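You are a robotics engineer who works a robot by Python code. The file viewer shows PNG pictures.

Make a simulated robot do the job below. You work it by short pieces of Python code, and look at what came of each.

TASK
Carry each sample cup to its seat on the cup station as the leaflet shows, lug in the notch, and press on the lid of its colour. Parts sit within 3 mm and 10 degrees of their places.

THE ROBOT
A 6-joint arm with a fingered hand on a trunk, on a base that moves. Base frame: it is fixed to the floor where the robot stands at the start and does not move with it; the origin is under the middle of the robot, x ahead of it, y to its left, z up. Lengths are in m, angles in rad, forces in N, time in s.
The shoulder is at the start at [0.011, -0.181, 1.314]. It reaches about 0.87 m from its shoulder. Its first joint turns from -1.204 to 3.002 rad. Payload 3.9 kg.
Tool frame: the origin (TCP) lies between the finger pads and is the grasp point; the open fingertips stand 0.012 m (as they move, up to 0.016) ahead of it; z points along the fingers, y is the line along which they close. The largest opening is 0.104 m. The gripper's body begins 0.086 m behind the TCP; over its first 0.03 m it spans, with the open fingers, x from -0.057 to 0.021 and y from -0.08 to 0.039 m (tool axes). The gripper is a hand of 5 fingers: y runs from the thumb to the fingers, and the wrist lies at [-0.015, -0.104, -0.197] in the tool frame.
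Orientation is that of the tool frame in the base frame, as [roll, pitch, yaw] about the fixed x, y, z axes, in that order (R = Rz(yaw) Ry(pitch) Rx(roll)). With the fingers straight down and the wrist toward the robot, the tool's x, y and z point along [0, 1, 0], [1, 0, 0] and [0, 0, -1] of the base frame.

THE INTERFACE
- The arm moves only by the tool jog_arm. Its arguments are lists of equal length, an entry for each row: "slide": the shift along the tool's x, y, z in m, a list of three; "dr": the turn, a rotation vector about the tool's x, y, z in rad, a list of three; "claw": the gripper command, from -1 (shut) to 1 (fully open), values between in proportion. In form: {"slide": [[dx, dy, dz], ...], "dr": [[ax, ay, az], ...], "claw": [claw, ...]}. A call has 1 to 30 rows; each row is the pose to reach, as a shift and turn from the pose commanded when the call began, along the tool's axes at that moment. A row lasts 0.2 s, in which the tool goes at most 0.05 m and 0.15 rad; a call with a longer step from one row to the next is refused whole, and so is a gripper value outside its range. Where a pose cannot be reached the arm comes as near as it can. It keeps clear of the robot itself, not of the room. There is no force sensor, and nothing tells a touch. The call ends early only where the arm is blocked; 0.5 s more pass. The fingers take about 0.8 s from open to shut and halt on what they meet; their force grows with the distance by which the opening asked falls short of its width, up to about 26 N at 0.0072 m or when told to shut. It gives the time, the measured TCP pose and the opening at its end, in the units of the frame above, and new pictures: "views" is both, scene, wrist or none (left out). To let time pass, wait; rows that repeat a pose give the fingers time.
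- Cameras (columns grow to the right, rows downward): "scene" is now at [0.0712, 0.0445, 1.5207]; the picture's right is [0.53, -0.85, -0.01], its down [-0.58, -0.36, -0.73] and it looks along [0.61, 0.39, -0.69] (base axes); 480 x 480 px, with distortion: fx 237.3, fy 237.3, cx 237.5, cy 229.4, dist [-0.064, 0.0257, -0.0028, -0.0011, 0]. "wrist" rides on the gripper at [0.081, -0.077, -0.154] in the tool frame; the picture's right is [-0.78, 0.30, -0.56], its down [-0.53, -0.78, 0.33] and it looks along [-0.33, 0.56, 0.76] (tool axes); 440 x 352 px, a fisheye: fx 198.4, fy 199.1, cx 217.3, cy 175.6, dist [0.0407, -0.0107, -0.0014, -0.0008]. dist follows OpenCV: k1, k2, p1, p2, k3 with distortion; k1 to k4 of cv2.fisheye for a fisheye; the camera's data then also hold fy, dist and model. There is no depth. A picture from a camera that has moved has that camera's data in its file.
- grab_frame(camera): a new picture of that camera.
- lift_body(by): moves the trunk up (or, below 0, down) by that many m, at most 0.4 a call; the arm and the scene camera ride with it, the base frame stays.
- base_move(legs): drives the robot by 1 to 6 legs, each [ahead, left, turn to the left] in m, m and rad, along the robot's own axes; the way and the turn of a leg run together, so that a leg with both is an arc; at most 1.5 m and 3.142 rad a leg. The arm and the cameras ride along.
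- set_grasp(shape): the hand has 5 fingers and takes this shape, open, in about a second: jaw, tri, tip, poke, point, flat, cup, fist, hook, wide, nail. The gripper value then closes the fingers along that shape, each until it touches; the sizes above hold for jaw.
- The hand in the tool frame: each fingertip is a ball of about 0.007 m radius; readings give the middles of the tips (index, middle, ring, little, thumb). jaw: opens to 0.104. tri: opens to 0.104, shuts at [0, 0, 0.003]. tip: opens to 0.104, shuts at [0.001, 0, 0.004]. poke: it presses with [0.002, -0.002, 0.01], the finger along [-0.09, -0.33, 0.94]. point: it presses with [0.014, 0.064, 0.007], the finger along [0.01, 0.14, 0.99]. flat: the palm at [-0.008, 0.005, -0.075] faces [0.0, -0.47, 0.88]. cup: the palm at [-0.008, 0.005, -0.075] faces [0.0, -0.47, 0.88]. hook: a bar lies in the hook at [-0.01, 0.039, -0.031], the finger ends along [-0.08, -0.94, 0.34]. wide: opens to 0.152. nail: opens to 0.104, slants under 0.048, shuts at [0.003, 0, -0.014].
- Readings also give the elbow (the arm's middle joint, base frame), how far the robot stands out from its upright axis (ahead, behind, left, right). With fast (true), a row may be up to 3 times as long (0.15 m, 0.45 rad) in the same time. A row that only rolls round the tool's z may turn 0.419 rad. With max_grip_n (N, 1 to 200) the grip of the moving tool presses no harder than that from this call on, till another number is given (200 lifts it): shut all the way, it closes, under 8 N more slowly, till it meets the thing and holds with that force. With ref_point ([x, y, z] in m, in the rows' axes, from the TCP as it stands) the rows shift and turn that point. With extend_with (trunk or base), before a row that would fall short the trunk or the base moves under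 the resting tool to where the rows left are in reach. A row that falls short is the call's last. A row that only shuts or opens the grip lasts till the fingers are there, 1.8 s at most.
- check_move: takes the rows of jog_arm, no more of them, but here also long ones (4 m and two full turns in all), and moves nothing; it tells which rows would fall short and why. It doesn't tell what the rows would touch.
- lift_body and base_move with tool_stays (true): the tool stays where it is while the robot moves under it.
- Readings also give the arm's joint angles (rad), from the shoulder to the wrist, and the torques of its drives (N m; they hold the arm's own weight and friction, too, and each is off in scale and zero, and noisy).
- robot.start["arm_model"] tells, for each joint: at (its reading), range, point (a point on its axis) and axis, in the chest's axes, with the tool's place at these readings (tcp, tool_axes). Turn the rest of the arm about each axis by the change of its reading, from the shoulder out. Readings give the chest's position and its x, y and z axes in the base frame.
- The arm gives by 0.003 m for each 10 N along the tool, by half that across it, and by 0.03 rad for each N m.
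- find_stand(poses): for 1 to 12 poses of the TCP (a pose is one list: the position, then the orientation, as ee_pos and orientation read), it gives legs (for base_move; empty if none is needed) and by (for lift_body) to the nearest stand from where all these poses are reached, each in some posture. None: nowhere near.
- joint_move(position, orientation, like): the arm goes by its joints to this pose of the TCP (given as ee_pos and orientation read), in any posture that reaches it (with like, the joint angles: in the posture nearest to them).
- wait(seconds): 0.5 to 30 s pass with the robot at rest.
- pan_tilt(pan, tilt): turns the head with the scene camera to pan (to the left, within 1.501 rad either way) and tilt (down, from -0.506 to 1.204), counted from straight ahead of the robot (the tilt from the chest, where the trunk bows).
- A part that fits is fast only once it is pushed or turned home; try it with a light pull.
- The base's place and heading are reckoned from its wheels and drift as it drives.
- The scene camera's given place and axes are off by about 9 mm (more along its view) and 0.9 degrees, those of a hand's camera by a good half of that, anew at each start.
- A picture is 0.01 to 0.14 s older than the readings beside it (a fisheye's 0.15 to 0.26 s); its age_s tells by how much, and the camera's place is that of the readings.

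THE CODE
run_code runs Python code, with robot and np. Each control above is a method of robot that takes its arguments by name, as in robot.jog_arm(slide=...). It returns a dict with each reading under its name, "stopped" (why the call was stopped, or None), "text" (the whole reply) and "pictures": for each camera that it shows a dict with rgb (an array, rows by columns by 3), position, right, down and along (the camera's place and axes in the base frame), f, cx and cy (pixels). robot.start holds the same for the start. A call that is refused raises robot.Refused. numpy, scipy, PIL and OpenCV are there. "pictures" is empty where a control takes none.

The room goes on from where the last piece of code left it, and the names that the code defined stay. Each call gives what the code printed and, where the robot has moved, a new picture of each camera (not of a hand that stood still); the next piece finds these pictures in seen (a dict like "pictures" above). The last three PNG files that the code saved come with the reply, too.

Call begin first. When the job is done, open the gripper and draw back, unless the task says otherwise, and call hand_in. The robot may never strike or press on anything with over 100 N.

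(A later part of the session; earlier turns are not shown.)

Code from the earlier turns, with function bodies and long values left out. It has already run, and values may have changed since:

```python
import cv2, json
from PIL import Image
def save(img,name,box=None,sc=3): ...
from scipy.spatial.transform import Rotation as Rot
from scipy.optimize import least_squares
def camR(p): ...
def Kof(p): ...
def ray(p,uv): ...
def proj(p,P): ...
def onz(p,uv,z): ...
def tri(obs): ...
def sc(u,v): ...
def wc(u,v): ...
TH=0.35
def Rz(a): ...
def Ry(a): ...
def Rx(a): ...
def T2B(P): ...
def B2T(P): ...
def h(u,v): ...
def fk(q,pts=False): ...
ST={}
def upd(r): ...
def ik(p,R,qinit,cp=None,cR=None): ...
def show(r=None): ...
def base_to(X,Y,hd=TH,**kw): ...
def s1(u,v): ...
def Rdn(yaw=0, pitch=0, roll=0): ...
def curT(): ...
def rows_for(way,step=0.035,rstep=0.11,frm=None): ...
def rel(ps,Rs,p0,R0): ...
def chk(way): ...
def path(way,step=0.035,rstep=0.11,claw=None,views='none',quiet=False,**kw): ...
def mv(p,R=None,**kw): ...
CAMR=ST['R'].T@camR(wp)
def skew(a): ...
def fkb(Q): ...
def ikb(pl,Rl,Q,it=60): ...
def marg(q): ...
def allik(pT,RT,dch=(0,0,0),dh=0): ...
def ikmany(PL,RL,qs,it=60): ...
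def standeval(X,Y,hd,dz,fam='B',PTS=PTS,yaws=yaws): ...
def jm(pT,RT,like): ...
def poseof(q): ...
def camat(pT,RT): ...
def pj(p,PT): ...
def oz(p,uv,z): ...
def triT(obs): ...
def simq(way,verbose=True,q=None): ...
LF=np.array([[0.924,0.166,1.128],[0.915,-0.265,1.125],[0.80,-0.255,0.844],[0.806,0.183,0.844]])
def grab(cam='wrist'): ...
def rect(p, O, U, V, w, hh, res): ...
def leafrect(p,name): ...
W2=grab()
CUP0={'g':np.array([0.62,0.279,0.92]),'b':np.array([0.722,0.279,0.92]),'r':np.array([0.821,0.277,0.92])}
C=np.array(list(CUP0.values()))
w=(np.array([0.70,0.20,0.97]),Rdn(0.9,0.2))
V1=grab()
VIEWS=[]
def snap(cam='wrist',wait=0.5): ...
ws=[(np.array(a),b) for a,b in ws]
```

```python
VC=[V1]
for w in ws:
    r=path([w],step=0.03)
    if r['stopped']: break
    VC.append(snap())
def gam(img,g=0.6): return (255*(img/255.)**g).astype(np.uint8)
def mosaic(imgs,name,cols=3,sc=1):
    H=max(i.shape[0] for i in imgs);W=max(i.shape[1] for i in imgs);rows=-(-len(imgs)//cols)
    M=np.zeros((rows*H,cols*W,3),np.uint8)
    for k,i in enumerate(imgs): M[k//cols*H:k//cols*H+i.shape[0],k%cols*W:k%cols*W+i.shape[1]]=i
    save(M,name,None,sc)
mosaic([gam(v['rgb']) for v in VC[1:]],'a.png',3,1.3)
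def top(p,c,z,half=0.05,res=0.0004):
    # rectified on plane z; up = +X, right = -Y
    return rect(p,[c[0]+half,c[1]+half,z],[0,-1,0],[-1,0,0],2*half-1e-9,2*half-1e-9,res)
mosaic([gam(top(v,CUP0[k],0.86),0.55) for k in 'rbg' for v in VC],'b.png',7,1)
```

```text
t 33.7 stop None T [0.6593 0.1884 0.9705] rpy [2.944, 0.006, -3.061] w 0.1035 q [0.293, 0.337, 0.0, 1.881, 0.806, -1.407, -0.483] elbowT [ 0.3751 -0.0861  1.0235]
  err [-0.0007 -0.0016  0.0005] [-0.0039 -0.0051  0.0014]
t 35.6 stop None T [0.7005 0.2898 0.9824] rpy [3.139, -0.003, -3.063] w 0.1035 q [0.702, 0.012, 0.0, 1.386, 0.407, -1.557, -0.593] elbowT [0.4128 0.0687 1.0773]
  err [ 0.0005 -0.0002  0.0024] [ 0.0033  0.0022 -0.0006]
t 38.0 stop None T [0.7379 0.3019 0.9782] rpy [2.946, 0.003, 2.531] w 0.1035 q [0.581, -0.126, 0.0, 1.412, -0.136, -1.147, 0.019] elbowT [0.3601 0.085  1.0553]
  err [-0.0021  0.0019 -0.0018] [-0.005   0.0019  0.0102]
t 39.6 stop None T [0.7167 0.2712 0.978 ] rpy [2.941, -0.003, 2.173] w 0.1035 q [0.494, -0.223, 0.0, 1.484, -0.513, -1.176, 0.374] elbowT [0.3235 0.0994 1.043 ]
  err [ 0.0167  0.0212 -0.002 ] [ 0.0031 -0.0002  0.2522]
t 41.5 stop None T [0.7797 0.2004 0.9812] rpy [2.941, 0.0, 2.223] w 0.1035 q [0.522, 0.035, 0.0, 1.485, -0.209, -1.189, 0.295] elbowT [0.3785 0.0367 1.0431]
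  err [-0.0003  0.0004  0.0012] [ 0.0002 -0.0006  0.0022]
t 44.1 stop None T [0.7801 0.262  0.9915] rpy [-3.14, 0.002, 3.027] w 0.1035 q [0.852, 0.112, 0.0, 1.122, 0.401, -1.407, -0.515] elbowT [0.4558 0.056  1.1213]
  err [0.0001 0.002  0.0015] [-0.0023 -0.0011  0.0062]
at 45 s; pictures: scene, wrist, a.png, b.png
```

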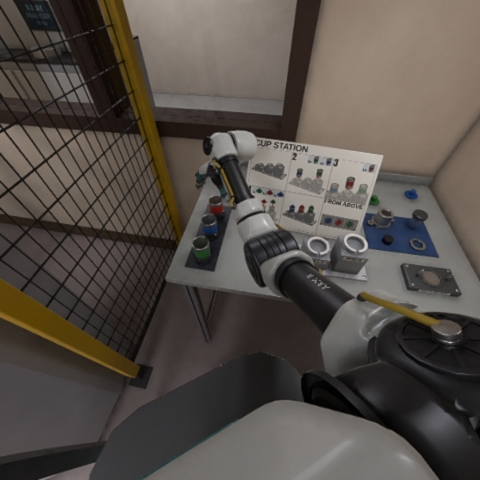

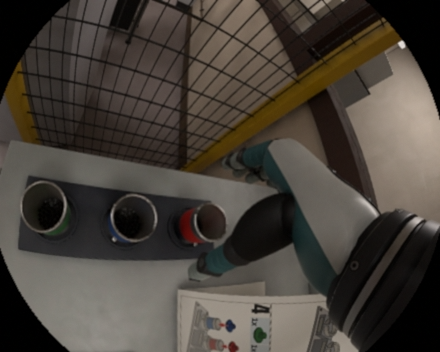

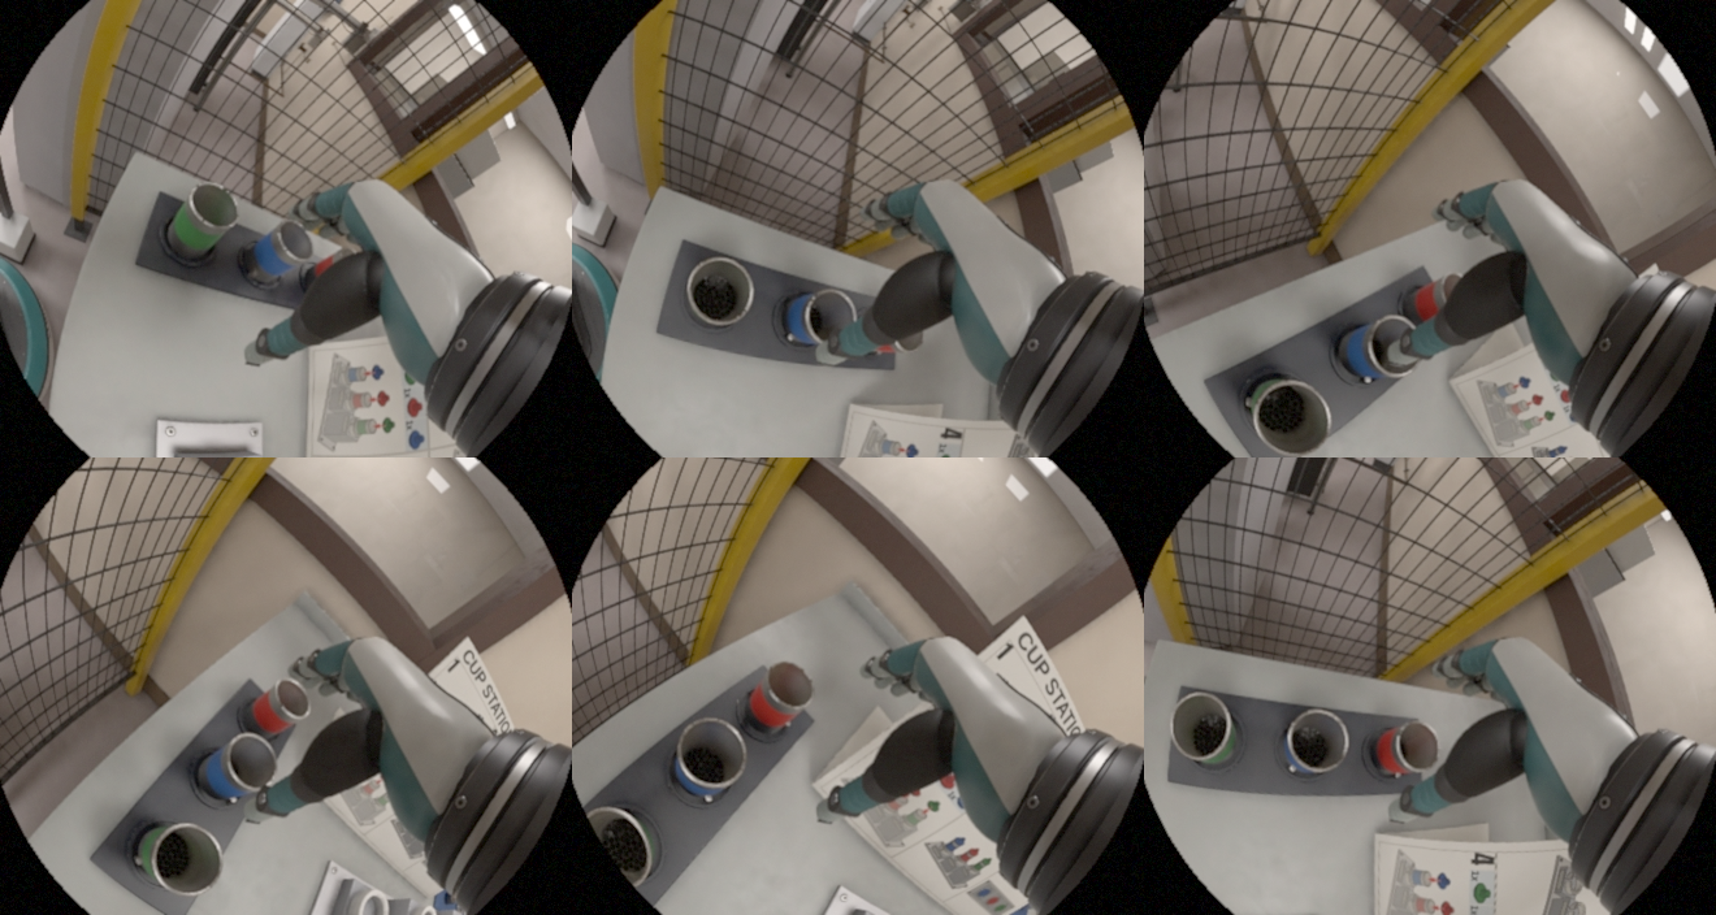

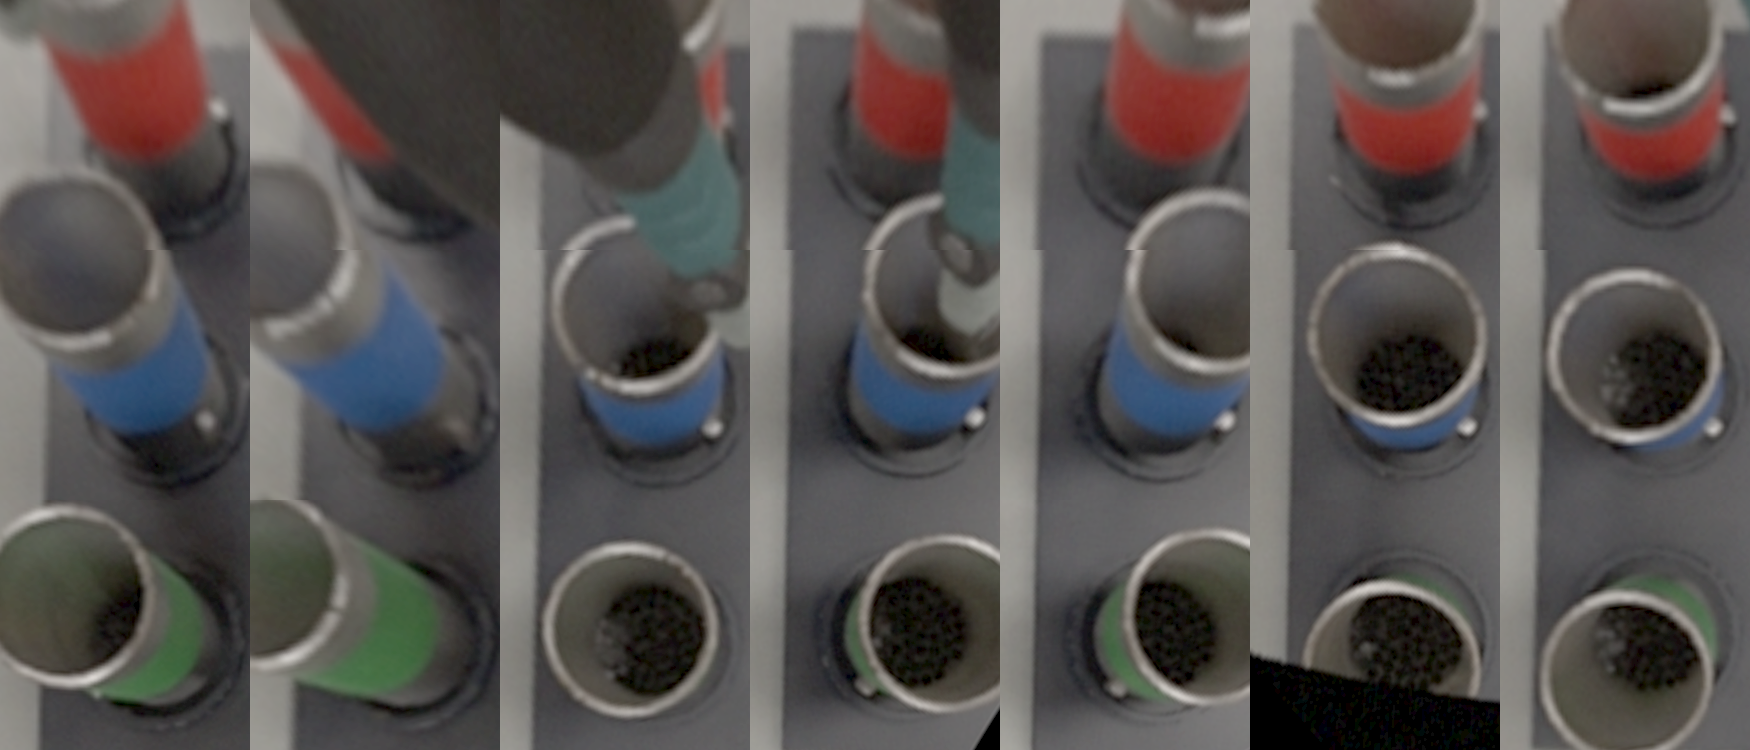

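```python
from scipy.ndimage import map_coordinates, gaussian_filter1d
# hand mask from many views (open jaw)
def polymask(poly):
    m=np.zeros((352,440),np.uint8);cv2.fillPoly(m,[np.array(poly,np.int32)],1);return m>0
HM=polymask([(218,160),(235,145),(280,133),(310,145),(385,205),(440,200),(440,352),(335,352),(322,298),(290,255),(235,272),(205,285),(184,284),(184,262),(200,248),(222,236),(245,203),(270,190),(228,182)])
yy,xx=np.mgrid[:352,:440]; VIG=np.hypot(xx-217.3,yy-175.6)>215
CAL=np.zeros(6)
def cal(v,c=None):
    c=CAL if c is None else c
    d=dict(v); C=camR(v); C2=C@Rot.from_rotvec(c[3:]).as_matrix()
    d['position']=np.array(v['position'])+C@CAMR.T@c[:3]; d['right'],d['down'],d['along']=C2.T; return d
def gray(v): return (v['rgb'].astype(float).mean(2)/255)**0.8*255
def okpix(uv,mask):
    u=np.round(uv[...,0]).astype(int);w=np.round(uv[...,1]).astype(int)
    H,Wd=mask.shape
    ok=(u>1)&(u<Wd-2)&(w>1)&(w<H-2); return ok&~mask[np.clip(w,0,H-1),np.clip(u,0,Wd-1)]
def scan(v,P,N,half,mode,mask=None,img=None,minstr=2,n=41):
    # P points, N directions (table frame); returns pixel obs
    t=np.linspace(-half,half,n); X=P[:,None]+t[None,:,None]*N[:,None]
    uv=pj(v,X.reshape(-1,3)).reshape(len(P),n,2)
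    g=gray(v) if img is None else img
    if mask is None: mask=(HM|VIG) if v['model']=='fisheye' else np.zeros((480,480),bool)
    ok=okpix(uv,mask).all(1)
    pr=map_coordinates(g,[uv[...,1],uv[...,0]],order=3,mode='nearest')
    pxs=np.linalg.norm(uv[:,-1]-uv[:,0],axis=1)/(n-1)
    out=[];idx=[]
    for i in range(len(P)):
        if not ok[i]: continue
        sg=0.7/pxs[i]
        if mode=='ridge': f=-gaussian_filter1d(pr[i],sg,order=2,mode='nearest')/pxs[i]**2
        elif mode=='up': f=gaussian_filter1d(pr[i],sg,order=1,mode='nearest')/pxs[i]
        elif mode=='down': f=-gaussian_filter1d(pr[i],sg,order=1,mode='nearest')/pxs[i]
        j=np.argmax(f)
        if j<2 or j>n-3 or f[j]<minstr: continue
        dj=0.5*(f[j-1]-f[j+1])/(f[j-1]-2*f[j]+f[j+1])
        out.append(uv[i,j]+dj*(uv[i,j+1]-uv[i,j-1])/2);idx.append(i)
    return np.array(out).reshape(-1,2),np.array(idx,int)
def circ(c,r,n=48,a0=0,a1=2*np.pi):
    a=np.linspace(a0,a1,n,endpoint=False);N=np.stack([np.cos(a),np.sin(a),0*a],1);return np.array(c)+r*N,N
mosaic([gam(top(v,CUP0[k],0.92),0.55) for k in 'rbg' for v in VC],'b.png',7,1)
mosaic([gam(rect(v,[0.92,0.40,0.842],[0,-1,0],[-1,0,0],0.24,0.44,0.001)) for v in VC],'a.png',7,1)
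```

```text
at 45 s; pictures: b.png, a.png
```

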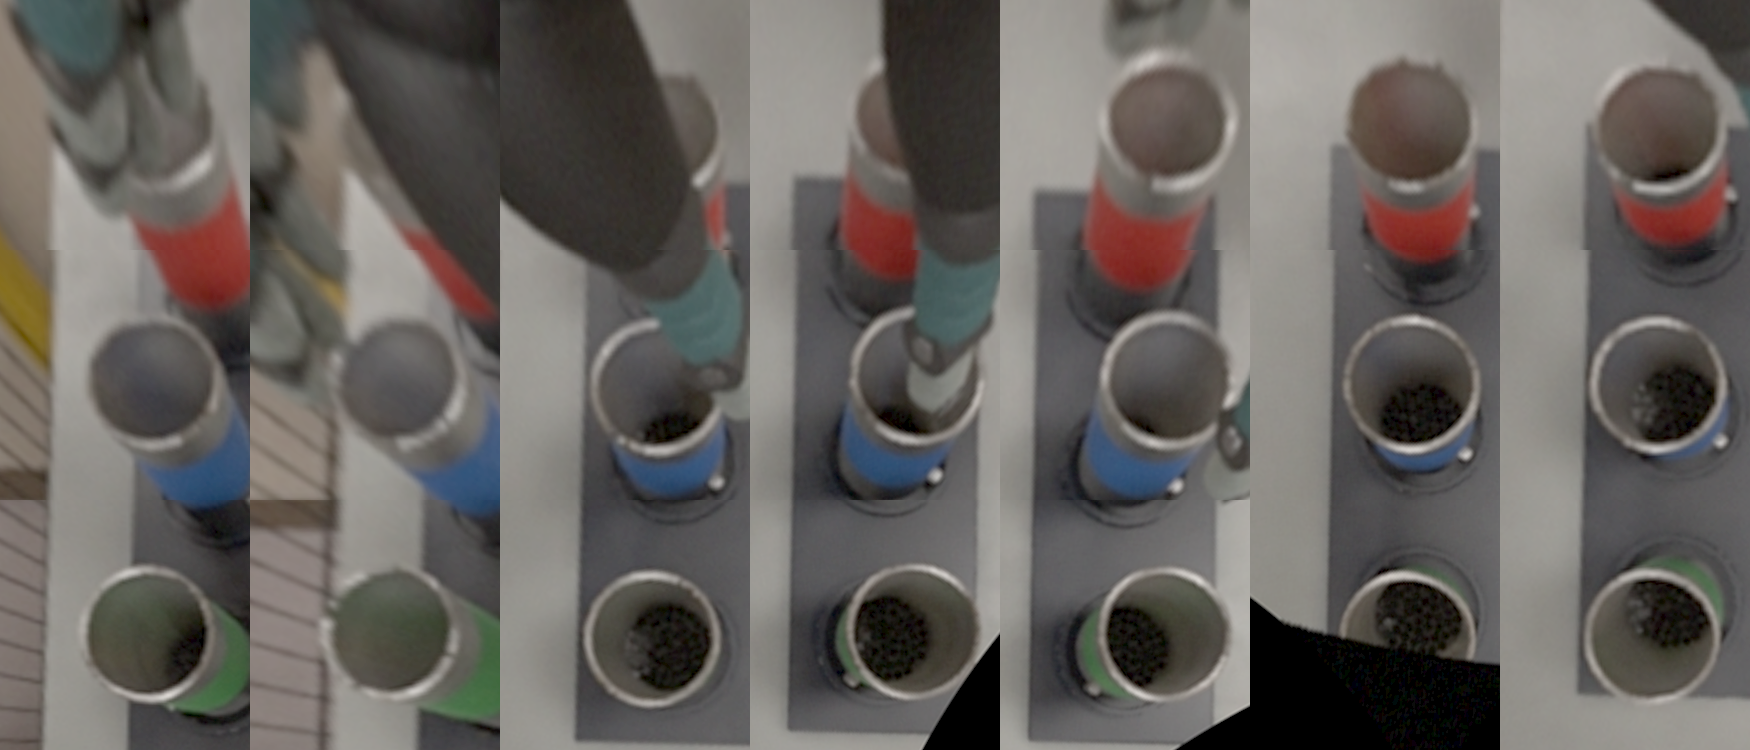

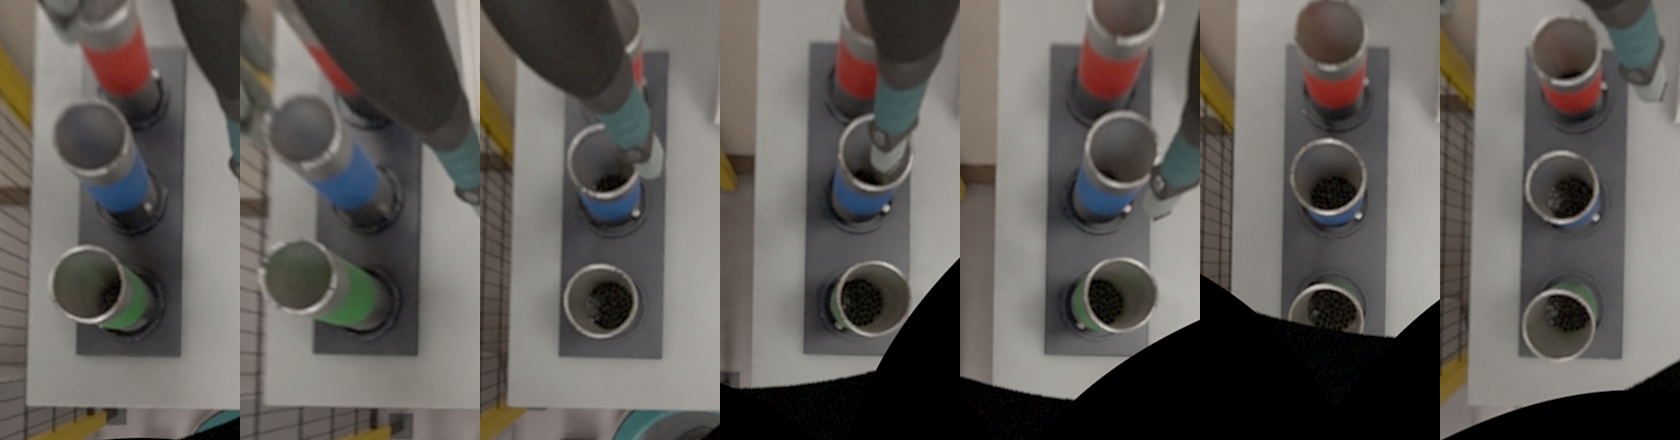

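```python
def rectpts(m,n=14):
    cx,cy,a,hl,hw,z=m; u=np.array([np.cos(a),np.sin(a),0]);w=np.array([-np.sin(a),np.cos(a),0]);c=np.array([cx,cy,z]);out=[]
    for N,Tn,d,L in [(u,w,hl,hw),(-u,w,hl,hw),(w,u,hw,hl),(-w,u,hw,hl)]:
        t=np.linspace(-L+0.008,L-0.008,max(4,int(2*L/0.008)))
        out.append((c+d*N+t[:,None]*Tn,np.tile(N,(len(t),1)),c+d*N,N))
    return out
def circres(v,uv,c,r):
    X=oz(v,uv,c[2]).reshape(-1,3); d=X-c; rr=np.hypot(d[:,0],d[:,1]); Y=c+d/rr[:,None]*r
    a=pj(v,Y);b=pj(v,Y+1e-4*np.c_[-d[:,1],d[:,0],0*rr]/rr[:,None]);t=b-a;t/=np.linalg.norm(t,axis=1)[:,None]
    e=uv-a; return e[:,0]*t[:,1]-e[:,1]*t[:,0]
def lineres(v,uv,P0,N):
    X=oz(v,uv,P0[2]).reshape(-1,3); Y=X-((X-P0)@N)[:,None]*N
    a=pj(v,Y);b=pj(v,Y+1e-4*np.array([-N[1],N[0],0]));t=b-a;t/=np.linalg.norm(t,axis=1)[:,None]
    e=uv-a; return e[:,0]*t[:,1]-e[:,1]*t[:,0]
def occl(v,P,cups,ztop,rad=0.034):
    o=B2T(v['position']);bad=np.zeros(len(P),bool)
    for c in cups:
        for z in np.linspace(0.845,ztop+0.005,12):
            X=o+(P-o)*((z-o[2])/(P[:,2]-o[2]))[:,None]; bad|=np.hypot(X[:,0]-c[0],X[:,1]-c[1])<rad
    return bad
x=np.r_[np.zeros(6),0.617,0.268,0.718,0.267,0.819,0.266,0.92,0.0245, 0.719,0.268,-0.017,0.153,0.051,0.842]
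for it,half in enumerate([0.007,0.005,0.004,0.003,0.003]):
    obs=[]
    for vi,v0 in enumerate(VC):
        v=cal(v0,x[:6]);cups=x[6:12].reshape(3,2)
        if it>0:
          for k in range(3):
            P,N=circ([*cups[k],x[12]],x[13],40);uv,i=scan(v,P,N,half,'ridge',minstr=6)
            if len(uv)>5: obs.append((vi,'c',k,uv))
        for k,(P,N,_,_) in enumerate(rectpts(x[14:20])):
            g=~occl(v,P,cups,x[12],0.04 if it==0 else 0.033)
            if g.sum()<2: continue
            uv,i=scan(v,P[g],N[g],half+0.002,'up',minstr=10)
            if len(uv)>1: obs.append((vi,'l',k,uv))
    xp=x.copy()
    def res(x):
        vs=[cal(v,x[:6]) for v in VC];L=rectpts(x[14:20]);o=[]
        for vi,t,k,uv in obs:
            o.append(circres(vs[vi],uv,np.r_[x[6+2*k:8+2*k],x[12]],x[13]) if t=='c' else lineres(vs[vi],uv,L[k][2],L[k][3]))
        return np.r_[np.concatenate(o),x[:3]/0.005,x[3:6]/0.008,(x[6:]-xp[6:])*1]
    o=least_squares(res,x,loss='soft_l1',f_scale=0.4,x_scale=0.001);x=o.x
    print(it,len(o.fun),np.median(np.abs(o.fun)),x)
XC=x.copy()
vs=[cal(v,x[:6]) for v in VC]
def drawc(img,c0,c,r,half=0.05,res=0.0004,col=(255,255,0)):
    img=img.copy()
    for a in np.linspace(0,2*np.pi,36,endpoint=False):
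        X=c[0]+r*np.cos(a);Y=c[1]+r*np.sin(a);cv2.circle(img,(int(round((c0[1]+half-Y)/res)),int(round((c0[0]+half-X)/res))),1,col,-1)
    return img
cups=x[6:12].reshape(3,2)
mosaic([drawc(gam(top(v,cups[k],x[12]),0.55),cups[k],cups[k],x[13]) for k in (2,1,0) for v in vs],'b.png',7,1)
```

```text
0 343 0.12703410716834818 [ 0.0007 -0.0024  0.0072 -0.001   0.0063 -0.0038  0.617   0.268   0.718   0.267   0.819   0.266   0.92    0.0245  0.7185  0.2628 -0.0194  0.1534
  0.0497  0.8472]
1 887 0.3000039735656297 [ 0.0016 -0.0019  0.0055 -0.0033  0.007  -0.0025  0.6151  0.2656  0.7156  0.2638  0.8165  0.2628  0.9216  0.0248  0.7182  0.2632 -0.0217  0.1537
  0.0498  0.8481]
2 959 0.30866017291726083 [ 0.0018 -0.0025  0.0059 -0.0015  0.0091 -0.0023  0.6151  0.2653  0.7153  0.2634  0.8158  0.2615  0.9215  0.0248  0.7164  0.2633 -0.0217  0.1517
  0.0497  0.8481]
3 965 0.30992387781237124 [ 0.0018 -0.0024  0.0056 -0.0017  0.009  -0.0023  0.6151  0.2654  0.7154  0.2635  0.8158  0.2614  0.9216  0.0248  0.7153  0.2634 -0.0219  0.1507
  0.0497  0.8483]
4 970 0.3027087160278761 [ 0.002  -0.0023  0.0056 -0.0023  0.0093 -0.0027  0.6151  0.2654  0.7154  0.2635  0.8158  0.2614  0.9217  0.0248  0.7142  0.2634 -0.022   0.1496
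  0.0497  0.8484]
at 45 s; pictures: b.png
```

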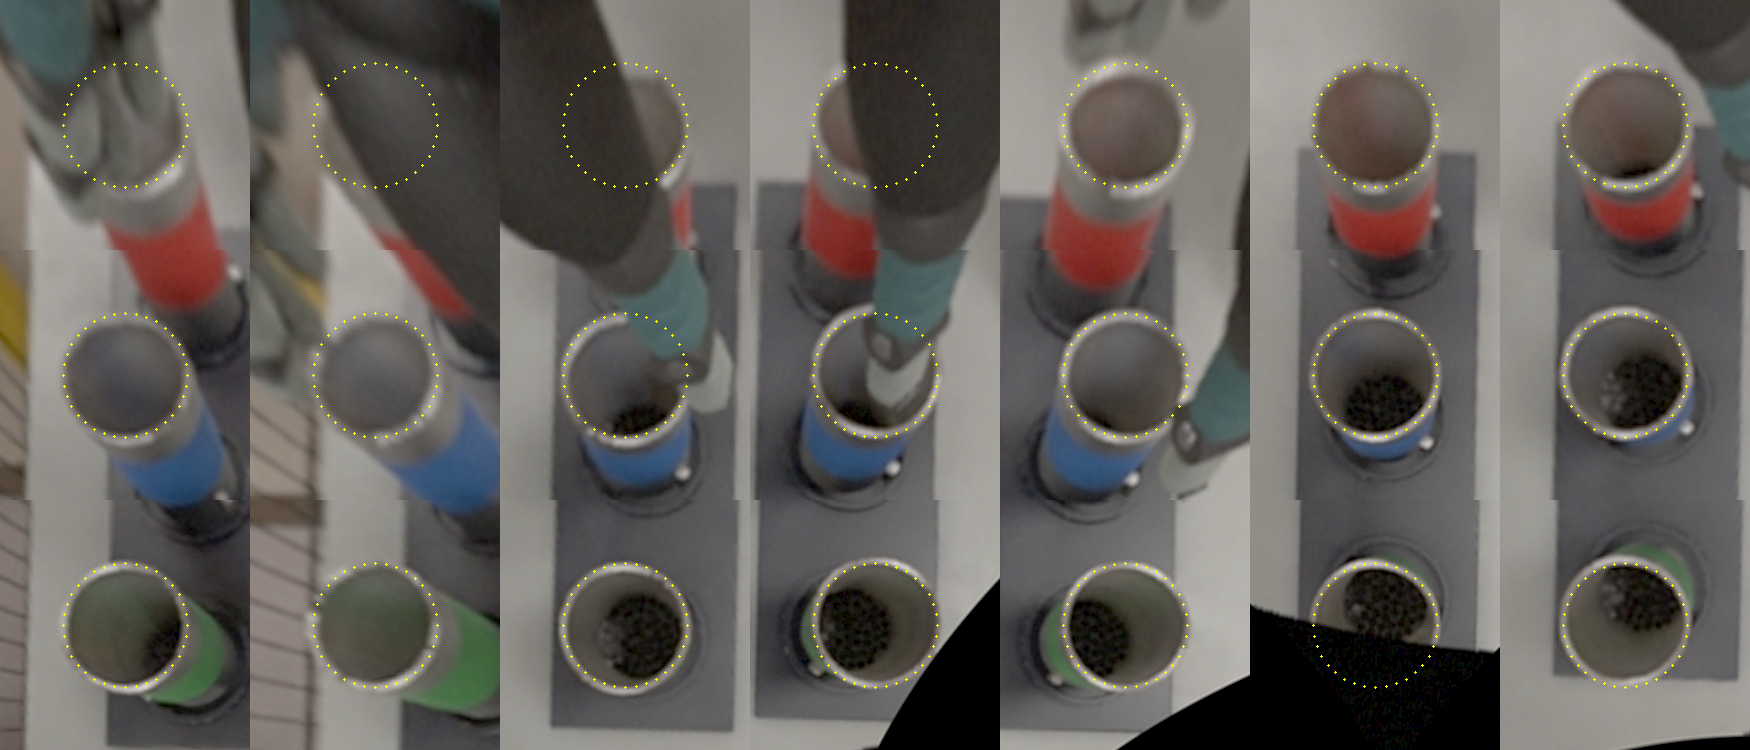

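```python
def nudge(v,d):
    # per-view error of the tool pose: d[:3] shift (base), d[3:] turn about TCP
    o=dict(v);Rr=Rot.from_rotvec(d[3:]).as_matrix();C=Rr@camR(v)
    o['position']=v['tp']+d[:3]+Rr@(np.array(v['position'])-v['tp']);o['right'],o['down'],o['along']=C.T;return o
x=np.r_[XC,np.zeros(6*len(VC))];x[14]=0.7155;x[17]=0.15
for it,half in enumerate([0.004,0.003,0.0025]):
    obs=[]
    for vi,v0 in enumerate(VC):
        v=nudge(cal(v0,x[:6]),x[20+6*vi:26+6*vi]);cups=x[6:12].reshape(3,2)
        for k in range(3):
            P,N=circ([*cups[k],x[12]],x[13],40);uv,i=scan(v,P,N,half,'ridge',minstr=6)
            if len(uv)>5: obs.append((vi,'c',k,uv))
        for k,(P,N,_,_) in enumerate(rectpts(x[14:20])):
            g=~occl(v,P,cups,x[12],0.033)
            if g.sum()<2: continue
            uv,i=scan(v,P[g],N[g],half+0.002,'up',minstr=10)
            if len(uv)>1: obs.append((vi,'l',k,uv))
    xp=x.copy()
    def res(x):
        vs=[nudge(cal(v,x[:6]),x[20+6*i:26+6*i]) for i,v in enumerate(VC)];L=rectpts(x[14:20]);o=[]
        for vi,t,k,uv in obs:
            o.append(circres(vs[vi],uv,np.r_[x[6+2*k:8+2*k],x[12]],x[13]) if t=='c' else lineres(vs[vi],uv,L[k][2],L[k][3]))
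        e=np.concatenate(o);e=e/np.sqrt(1+np.abs(e)/0.3)
        return np.r_[e/0.5,x[:3]/0.004,x[3:6]/0.006,(x[6:20]-xp[6:20])*1,(x[20:].reshape(-1,6)/[.0007,.0007,.0007,.002,.002,.002]).ravel()]
    o=least_squares(res,x,x_scale=0.001,max_nfev=12);x=o.x
    print(it,len(o.fun),np.median(np.abs(o.fun))*.5,x[:20])
print(x[20:].reshape(-1,6)*1000)
print('sd',np.sqrt(np.diag(np.linalg.inv(o.jac.T@o.jac)))[:20]*1000)
XC2=x.copy();CAL=x[:6].copy()
vs=[nudge(cal(v,x[:6]),x[20+6*i:26+6*i]) for i,v in enumerate(VC)]
cups=x[6:12].reshape(3,2)
mosaic([gam(top(v,cups[k],0.868,0.04,0.00032),0.55) for k in (2,1,0) for v in vs],'b.png',7,1)
def tips(v,c=None,sc=4,box=(150,120,330,320)):
    im=np.array(Image.fromarray(gam(v['rgb'])).crop(box).resize(((box[2]-box[0])*sc,(box[3]-box[1])*sc),Image.BICUBIC))
    for cc,col in [(np.zeros(6),(255,0,0)),(CAL,(255,255,0))]:
        vv=cal(v,cc)
        for t in ST['r']['fingertips']:
            P=v['tp']+v['tR']@np.array(t);uv=proj(vv,P);d=np.linalg.norm(P-vv['position'])
            cv2.circle(im,(int((uv[0]+.5-box[0])*sc),int((uv[1]+.5-box[1])*sc)),int(0.007/d*205*sc),col,1)
    return im
Image.fromarray(tips(VC[5])).save('a.png')
```

```text
0 1006 0.12200984068044272 [ 0.0022 -0.0018  0.0012 -0.0037  0.006  -0.0032  0.6143  0.2655  0.7146  0.2634  0.8149  0.2616  0.9251  0.0249  0.7143  0.2635 -0.0219  0.1506
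  0.0502  0.8502]
1 1016 0.1258590512495814 [ 0.0022 -0.0017  0.0011 -0.0042  0.0057 -0.0033  0.6143  0.2655  0.7146  0.2634  0.8149  0.2616  0.9251  0.0249  0.7143  0.2634 -0.0221  0.1505
  0.0502  0.8502]
2 1016 0.1249050770281469 [ 0.0021 -0.0016  0.001  -0.0043  0.0052 -0.0033  0.6143  0.2655  0.7146  0.2634  0.8148  0.2616  0.9252  0.0249  0.7142  0.2634 -0.022   0.1505
  0.0502  0.8502]
[[ 0.8328 -0.2229  0.5037  0.5258  0.0169 -0.823 ]
 [-0.1775  0.0344 -0.1426 -0.5452  0.3009  0.6485]
 [ 0.8252  0.3477  0.3767 -0.6373 -0.7793  0.7233]
 [-1.0119  0.3613 -1.0122  0.1072  0.0889 -0.95  ]
 [ 0.3255  0.4254  0.4194  0.7657 -0.8529 -0.5585]
 [ 0.387  -0.6371 -0.4628 -0.6433  0.1634 -1.3185]
 [-1.181  -0.308   0.318  -0.032   0.0569  2.1102]]
sd [1.1058 0.9764 3.2713 2.818  2.3919 3.1569 1.0257 0.9046 0.8091 0.8177 0.8969 0.909  2.9264 0.1272 0.9267 0.8346 3.8544 0.8368 0.2567 2.8669]
at 45 s; pictures: b.png, a.png
```

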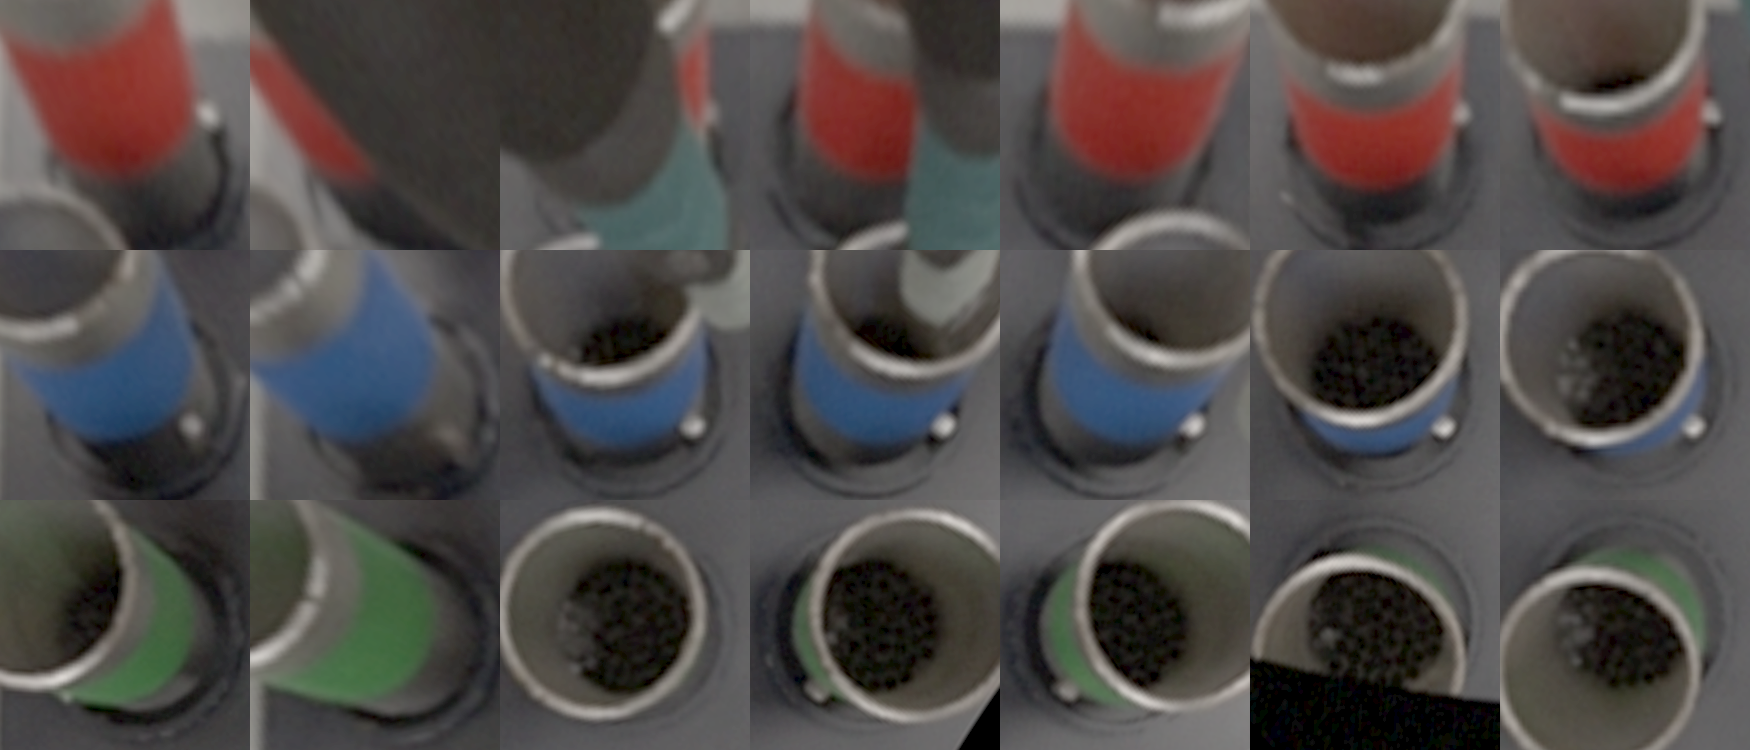

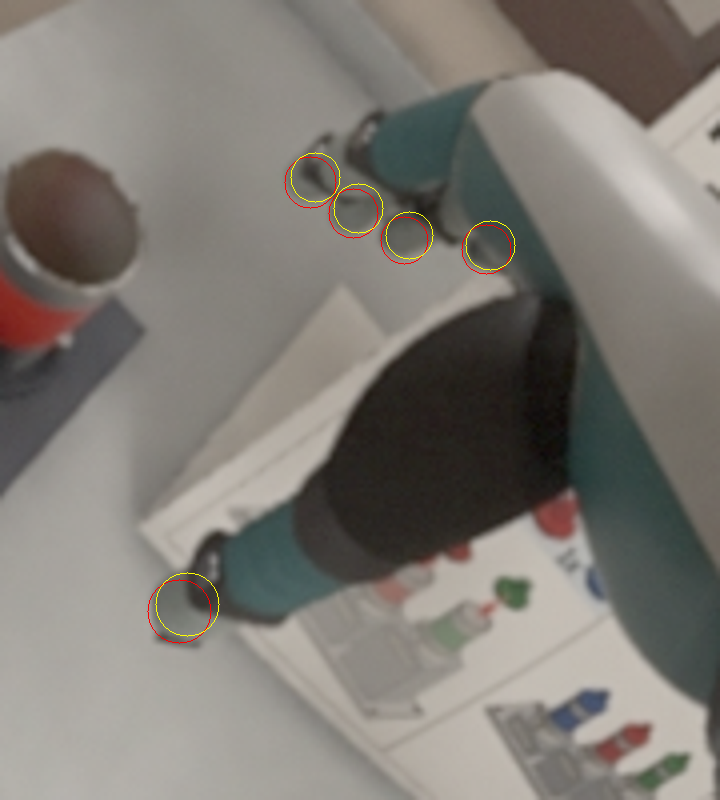

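```python
CUP={'g':np.r_[cups[0],0.925],'b':np.r_[cups[1],0.925],'r':np.r_[cups[2],0.925]}
LUG={'g':np.radians(138.8),'b':np.radians(-127.7),'r':np.radians(-82)}
PT2={'g':[0.614,0.265,0.905],'g+':[0.614,0.265,1.02],'b':[0.715,0.263,0.905],'b+':[0.715,0.263,1.02],'r':[0.815,0.262,0.905],'r+':[0.815,0.262,1.02],'s1':[0.66,0.005,0.935],'s1+':[0.66,0.005,1.02],'s2':[0.66,-0.095,0.97],'s2+':[0.66,-0.095,1.06],'s3':[0.66,-0.195,1.005],'s3+':[0.66,-0.195,1.07]}
yaws=np.arange(-0.8,2.21,0.2)
def table(X,Y,hd,dz,PT=PT2,yaws=yaws):
    m,Q,P=standeval(X,Y,hd,dz,'B',PT,yaws); J2=Q[:,1].reshape(m.shape); m[J2<-0.15]=-1
    print('stand',X,Y,hd,dz);print('    ',' '.join('%4.1f'%y for y in yaws))
    for k,row in zip(PT,m): print('%4s'%k,' '.join('   .' if x<0 else '%4d'%(x*10) for x in row))
for hd in [0.2,0.4,0.6,0.85]: table(0.107,0.079,hd,0)
```

```text
stand 0.107 0.079 0.2 0
     -0.8 -0.6 -0.4 -0.2 -0.0  0.2  0.4  0.6  0.8  1.0  1.2  1.4  1.6  1.8  2.0  2.2
   g    .    .    .    .    .    .    .    .    .    .    .    .    .    .    .    .
  g+    .    .    .    .    .    .    .    .    .    .    .    .    .    .    .    .
   b    .    .    .    .    .    .    .    .    .    .    .    .    .    .    .    .
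  b+    .    .    .    .    .    .    .    .    .    .    .    .    .    .    .    .
   r    .    .    .    .    .    .    .    .    .    .    .    .    .    .    .    .
  r+    .    .    .    .    .    .    .    .    .    .    .    .    .    .    .    .
  s1    .    .    .    .    .    2    3    3    4    3    3    2    1    0    .    .
 s1+    .    .    .    .    .    .    2    2    2    1    1    0    0    .    .    .
  s2    3    3    3    4    4    4    4    4    4    4    3    2    1    0    .    .
 s2+    1    1    1    1    1    2    2    2    2    2    1    0    .    .    .    .
  s3    2    2    3    4    4    5    6    6    5    4    3    2    0    .    .    .
 s3+    0    1    1    2    3    4    5    5    4    3    2    1    .    .    .    .
stand 0.107 0.079 0.4 0
     -0.8 -0.6 -0.4 -0.2 -0.0  0.2  0.4  0.6  0.8  1.0  1.2  1.4  1.6  1.8  2.0  2.2
   g    .    .    .    .    .    .    .    .    .    .    .    .    .    .    .    .
  g+    .    .    .    .    .    .    .    .    .    .    .    .    .    .    .    .
   b    .    .    .    .    .    .    .    .    .    .    .    2    3    .    .    .
  b+    .    .    .    .    .    .    .    .    .    .    .    2    2    3    3    .
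   r    .    .    .    .    .    .    .    .    .    .    .    .    .    .    .    .
  r+    .    .    .    .    .    .    .    .    2    3    .    .    .    .    .    .
  s1    2    3    3    4    4    5    5    5    5    5    4    4    3    1    0    .
 s1+    1    2    2    2    2    2    3    3    3    3    3    2    1    0    .    .
  s2    1    2    3    4    4    4    4    4    5    6    6    5    3    2    0    .
 s2+    .    0    0    1    2    3    3    3    4    5    5    4    3    1    .    .
  s3    1    3    4    .    .    .    .    .    .    .    8    7    4    2    0    .
 s3+    .    1    .    .    .    .    .    .    .    .    .    7    3    1    .    .
stand 0.107 0.079 0.6 0
     -0.8 -0.6 -0.4 -0.2 -0.0  0.2  0.4  0.6  0.8  1.0  1.2  1.4  1.6  1.8  2.0  2.2
   g    .    .    .    .    .    .    .    .    .    .    3    3    3    3    2    1
  g+    .    .    .    .    .    .    .    .    .    .    2    1    1    0    .    .
   b    .    .    .    .    .    .    2    3    3    4    4    4    5    4    4    .
  b+    .    .    .    .    .    .    2    3    3    4    3    3    2    2    1    1
   r    .    .    .    3    3    3    4    4    4    5    .    .    .    .    .    .
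  r+    .    2    2    3    3    3    4    4    4    5    5    5    .    .    .    .
  s1    1    2    3    4    4    4    4    4    4    5    5    6    6    5    3    1
 s1+    .    0    0    1    2    2    2    .    .    .    .    5    6    4    2    0
  s2    0    2    3    .    .    .    .    .    .    .    .    .    .    8    5    2
 s2+    .    .    .    .    .    .    .    .    .    .    .    .    .    .    5    2
  s3    .    .    .    .    .    .    .    .    .    .    .    .    .    .    .    3
 s3+    .    .    .    .    .    .    .    .    .    .    .    .    .    .    .    .
stand 0.107 0.079 0.85 0
     -0.8 -0.6 -0.4 -0.2 -0.0  0.2  0.4  0.6  0.8  1.0  1.2  1.4  1.6  1.8  2.0  2.2
   g    .    .    .    .    2    3    3    4    5    5    6    5    5    4    3    2
  g+    .    .    .    .    .    2    2    2    2    2    3    3    3    2    1    0
   b    3    3    4    4    4    5    5    6    7    7    7    6    5    4    3    2
  b+    0    1    2    2    3    3    3    3    4    4    4    4    3    2    1    0
   r    2    5    5    5    6    6    6    7    7    8    8    7    .    .    .    .
  r+    3    3    4    4    5    5    5    5    5    5    5    5    4    4    .    .
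  s1    0    1    3    .    .    .    .    .    .    .    .    .    .    .    .    6
 s1+    .    .    .    .    .    .    .    .    .    .    .    .    .    .    .    .
  s2    .    .    .    .    .    .    .    .    .    .    .    .    .    .    .    .
 s2+    .    .    .    .    .    .    .    .    .    .    .    .    .    .    .    .
  s3    .    .    .    .    .    .    .    .    .    .    .    .    .    .    .    .
 s3+    .    .    .    .    .    .    .    .    .    .    .    .    .    .    .    .
at 45 s; pictures: none, as the robot has not moved
```

```python
def extra(r):
    return [l for l in r['text'].split('\n') if not any(l.startswith(k) for k in ['time_s','ee_pos','orientation','width','shape','fingertips','joint','elbow','trunk','robot x','stands','chest','head'])]
def path(way,step=0.035,rstep=0.11,claw=None,views='none',quiet=False,**kw):
    if claw is not None: ST['claw']=claw
    way=[(np.array(a,float),b) for a,b in way]
    ps,Rs=rows_for(way,step,rstep)
    for i in range(0,len(ps),30):
        a,b=rel(ps[i:i+30],Rs[i:i+30],ST['p'],ST['R'])
        r=upd(robot.jog_arm(slide=a,dr=b,claw=[float(ST['claw'])]*len(a),views=views,**kw))
        if extra(r): print('  !!',extra(r))
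        if r['stopped'] or np.linalg.norm(ST['p']-ps[min(i+29,len(ps)-1)])>0.012: break
    ST['err']=B2T(ST['p'])-way[-1][0];ST['rerr']=Rot.from_matrix(ST['R']@(Rz(TH)@way[-1][1]).T).as_rotvec()@Rz(TH)
    if not quiet:
        print('T',B2T(ST['p']),'w',r['width'],'q',np.round(ST['q'],2),'err mm',np.round(ST['err']*1000,1),'mrad',np.round(ST['rerr']*1000),r['stopped'] or '')
    return r
def hd(): return ST['r']['robot x, y, heading'][2]-TH
def turn_to(h,n=1):
    d=h-hd(); r=upd(robot.base_move(legs=[[0,0,float(d/n)]]*n)); print('turn',r['stopped'],extra(r),'base',B2T(list(r['robot x, y, heading'][:2])+[0]),round(hd(),3),'tcp',B2T(ST['p'])); return r
w=[([0.68,0.19,1.06],Rdn(0.8,0.1))];simq(w);path(w)
turn_to(0.27)
r=upd(robot.pan_tilt(pan=-0.35,tilt=0.9))
ws=[([0.68,0.0,1.02],Rdn(0.3,0.2)),([0.70,-0.08,1.02],Rdn(-0.3,0.2)),([0.72,-0.17,1.03],Rdn(-0.2,0.1)),([0.74,-0.22,1.03],Rdn(0.5,0.0)),([0.72,-0.12,1.02],Rdn(0.9,0.0)),([0.70,-0.03,1.0],Rdn(1.1,0.0)),([0.66,-0.10,1.02],Rdn(0.4,0.55)),([0.72,-0.10,1.03],Rdn(0.3,0.1,0.35)),([0.72,-0.14,1.03],Rdn(0.3,0.1,-0.3))]
ws=[(np.array(a),b) for a,b in ws]
SE=np.array([[0.66,0.005,0.893],[0.66,-0.095,0.928],[0.66,-0.195,0.96]])
for i in range(len(ws)): simq(ws[:i+1]); print('     ',np.round(pj(camat(*ws[i]),SE)).tolist())
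```

```text
q [ 0.48  0.14  0.    1.97  0.27 -1.69 -0.07] worst 0.0 margin 0.32 elbow [0.39 0.   1.04] wrist [0.6  0.09 1.25]
T [0.6795 0.1911 1.061 ] w 0.1035 q [ 0.49  0.12  0.    1.96  0.24 -1.7  -0.08] err mm [-0.5  1.1  1. ] mrad [ 0. -2. -2.] 
turn None [] base [0.1039 0.0824 0.    ] 0.268 tcp [ 0.6837 -0.0069  1.0596]
q [ 0.33  0.02  0.    1.98  0.04 -1.46 -0.02] worst 0.0 margin 0.42 elbow [ 0.3  -0.06  1.01] wrist [ 0.55 -0.06  1.19]
      [[153.0, 251.0], [218.0, 292.0], [279.0, 322.0]]
q [ 0.37  0.04  0.    1.84 -0.38 -1.46  0.46] worst 0.0 margin 0.42 elbow [ 0.31 -0.07  1.02] wrist [ 0.56 -0.05  1.19]
      [[100.0, 261.0], [184.0, 269.0], [257.0, 268.0]]
q [ 0.39  0.44  0.    1.81  0.11 -1.52  0.48] worst 0.0 margin 0.42 elbow [ 0.34 -0.19  1.05] wrist [ 0.6  -0.16  1.22]
      [[34.0, 236.0], [107.0, 262.0], [195.0, 280.0]]
q [ 0.5   0.75  0.    1.54  0.9  -1.42 -0.23] worst 0.0 margin 0.42 elbow [ 0.36 -0.27  1.12] wrist [ 0.66 -0.28  1.23]
      [[55.0, 127.0], [77.0, 174.0], [120.0, 243.0]]
q [ 0.56  0.57  0.    1.59  0.93 -1.59 -0.51] worst 0.0 margin 0.42 elbow [ 0.38 -0.22  1.09] wrist [ 0.67 -0.21  1.22]
      [[118.0, 151.0], [131.0, 213.0], [158.0, 298.0]]
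q [ 0.57  0.34  0.    1.62  0.8  -1.69 -0.64] worst 0.0 margin 0.31 elbow [ 0.38 -0.15  1.07] wrist [ 0.67 -0.13  1.2 ]
      [[147.0, 200.0], [157.0, 278.0], [177.0, 369.0]]
q [-0.16  0.68  0.    2.13  0.37 -0.68  0.34] worst 0.0 margin 0.31 elbow [ 0.21 -0.3   1.06] wrist [ 0.49 -0.19  1.13]
      [[101.0, 214.0], [165.0, 255.0], [244.0, 296.0]]
q [ 0.38  0.63  0.    1.77  0.88 -1.31  0.27] worst 0.0 margin 0.31 elbow [ 0.34 -0.25  1.08] wrist [ 0.62 -0.21  1.2 ]
      [[115.0, 235.0], [168.0, 275.0], [241.0, 318.0]]
q [ 0.39  0.36  0.    1.85  0.14 -1.47 -0.11] worst 0.0 margin 0.31 elbow [ 0.33 -0.17  1.04] wrist [ 0.59 -0.14  1.21]
      [[44.0, 157.0], [100.0, 225.0], [170.0, 288.0]]
at 49 s; pictures: scene, wrist
```

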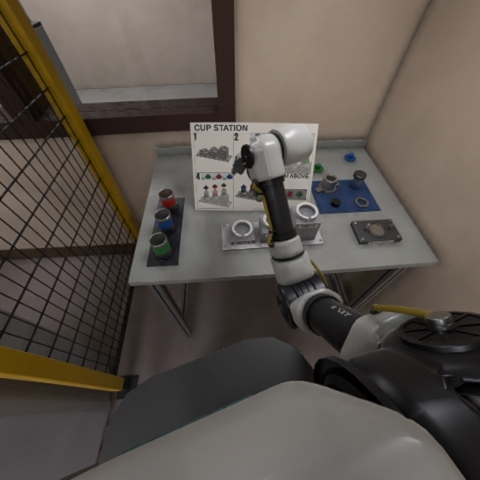

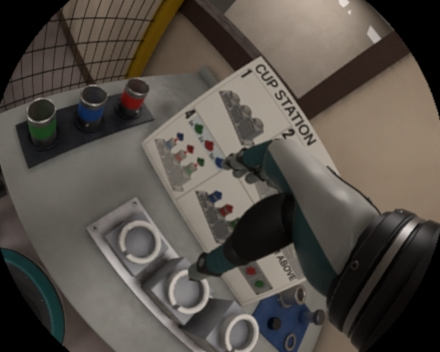

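```python
VS=[]
for w in ws:
    r=path([w],step=0.03)
    if r['stopped']: break
    VS.append(snap())
mosaic([gam(v['rgb'],0.8) for v in VS],'a.png',3,1.3)
mosaic([top(cal(v),SE[k],SE[k][2],0.05,0.0005) for k in range(3) for v in VS],'b.png',9,1)
```

```text
T [0.6794 0.0013 1.0206] w 0.1035 q [ 0.34  0.    0.    1.98  0.03 -1.46 -0.02] err mm [-0.6  1.3  0.6] mrad [-1. -4. -3.] 
T [ 0.7043 -0.0832  1.0188] w 0.1035 q [ 0.38  0.03  0.    1.84 -0.39 -1.46  0.46] err mm [ 4.3 -3.2 -1.2] mrad [ 2. -1. -4.] 
T [ 0.7167 -0.1701  1.0315] w 0.1035 q [ 0.39  0.42  0.    1.83  0.1  -1.54  0.48] err mm [-3.3 -0.1  1.5] mrad [7. 2. 3.] 
T [ 0.7418 -0.218   1.0293] w 0.1035 q [ 0.51  0.74  0.    1.55  0.87 -1.44 -0.23] err mm [ 1.8  2.  -0.7] mrad [-5.  1.  5.] 
T [ 0.7188 -0.1208  1.0196] w 0.1035 q [ 0.56  0.56  0.    1.61  0.92 -1.6  -0.5 ] err mm [-1.2 -0.8 -0.4] mrad [-1.  2.  0.] 
T [ 0.7005 -0.0284  0.9999] w 0.1035 q [ 0.57  0.32  0.    1.64  0.79 -1.7  -0.63] err mm [ 0.5  1.6 -0.1] mrad [1. 1. 2.] 
T [ 0.6606 -0.103   1.0215] w 0.1035 q [-0.16  0.66  0.    2.14  0.36 -0.7   0.33] err mm [ 0.6 -3.   1.5] mrad [-6. -6.  4.] 
T [ 0.7191 -0.0995  1.0293] w 0.1035 q [ 0.38  0.62  0.    1.78  0.86 -1.32  0.28] err mm [-0.9  0.5 -0.7] mrad [5. 3. 1.] 
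T [ 0.7192 -0.1383  1.031 ] w 0.1035 q [ 0.4   0.33  0.    1.86  0.11 -1.48 -0.12] err mm [-0.8  1.7  1. ] mrad [-1.  4. -5.]
at 68 s; pictures: scene, wrist, a.png, b.png
```

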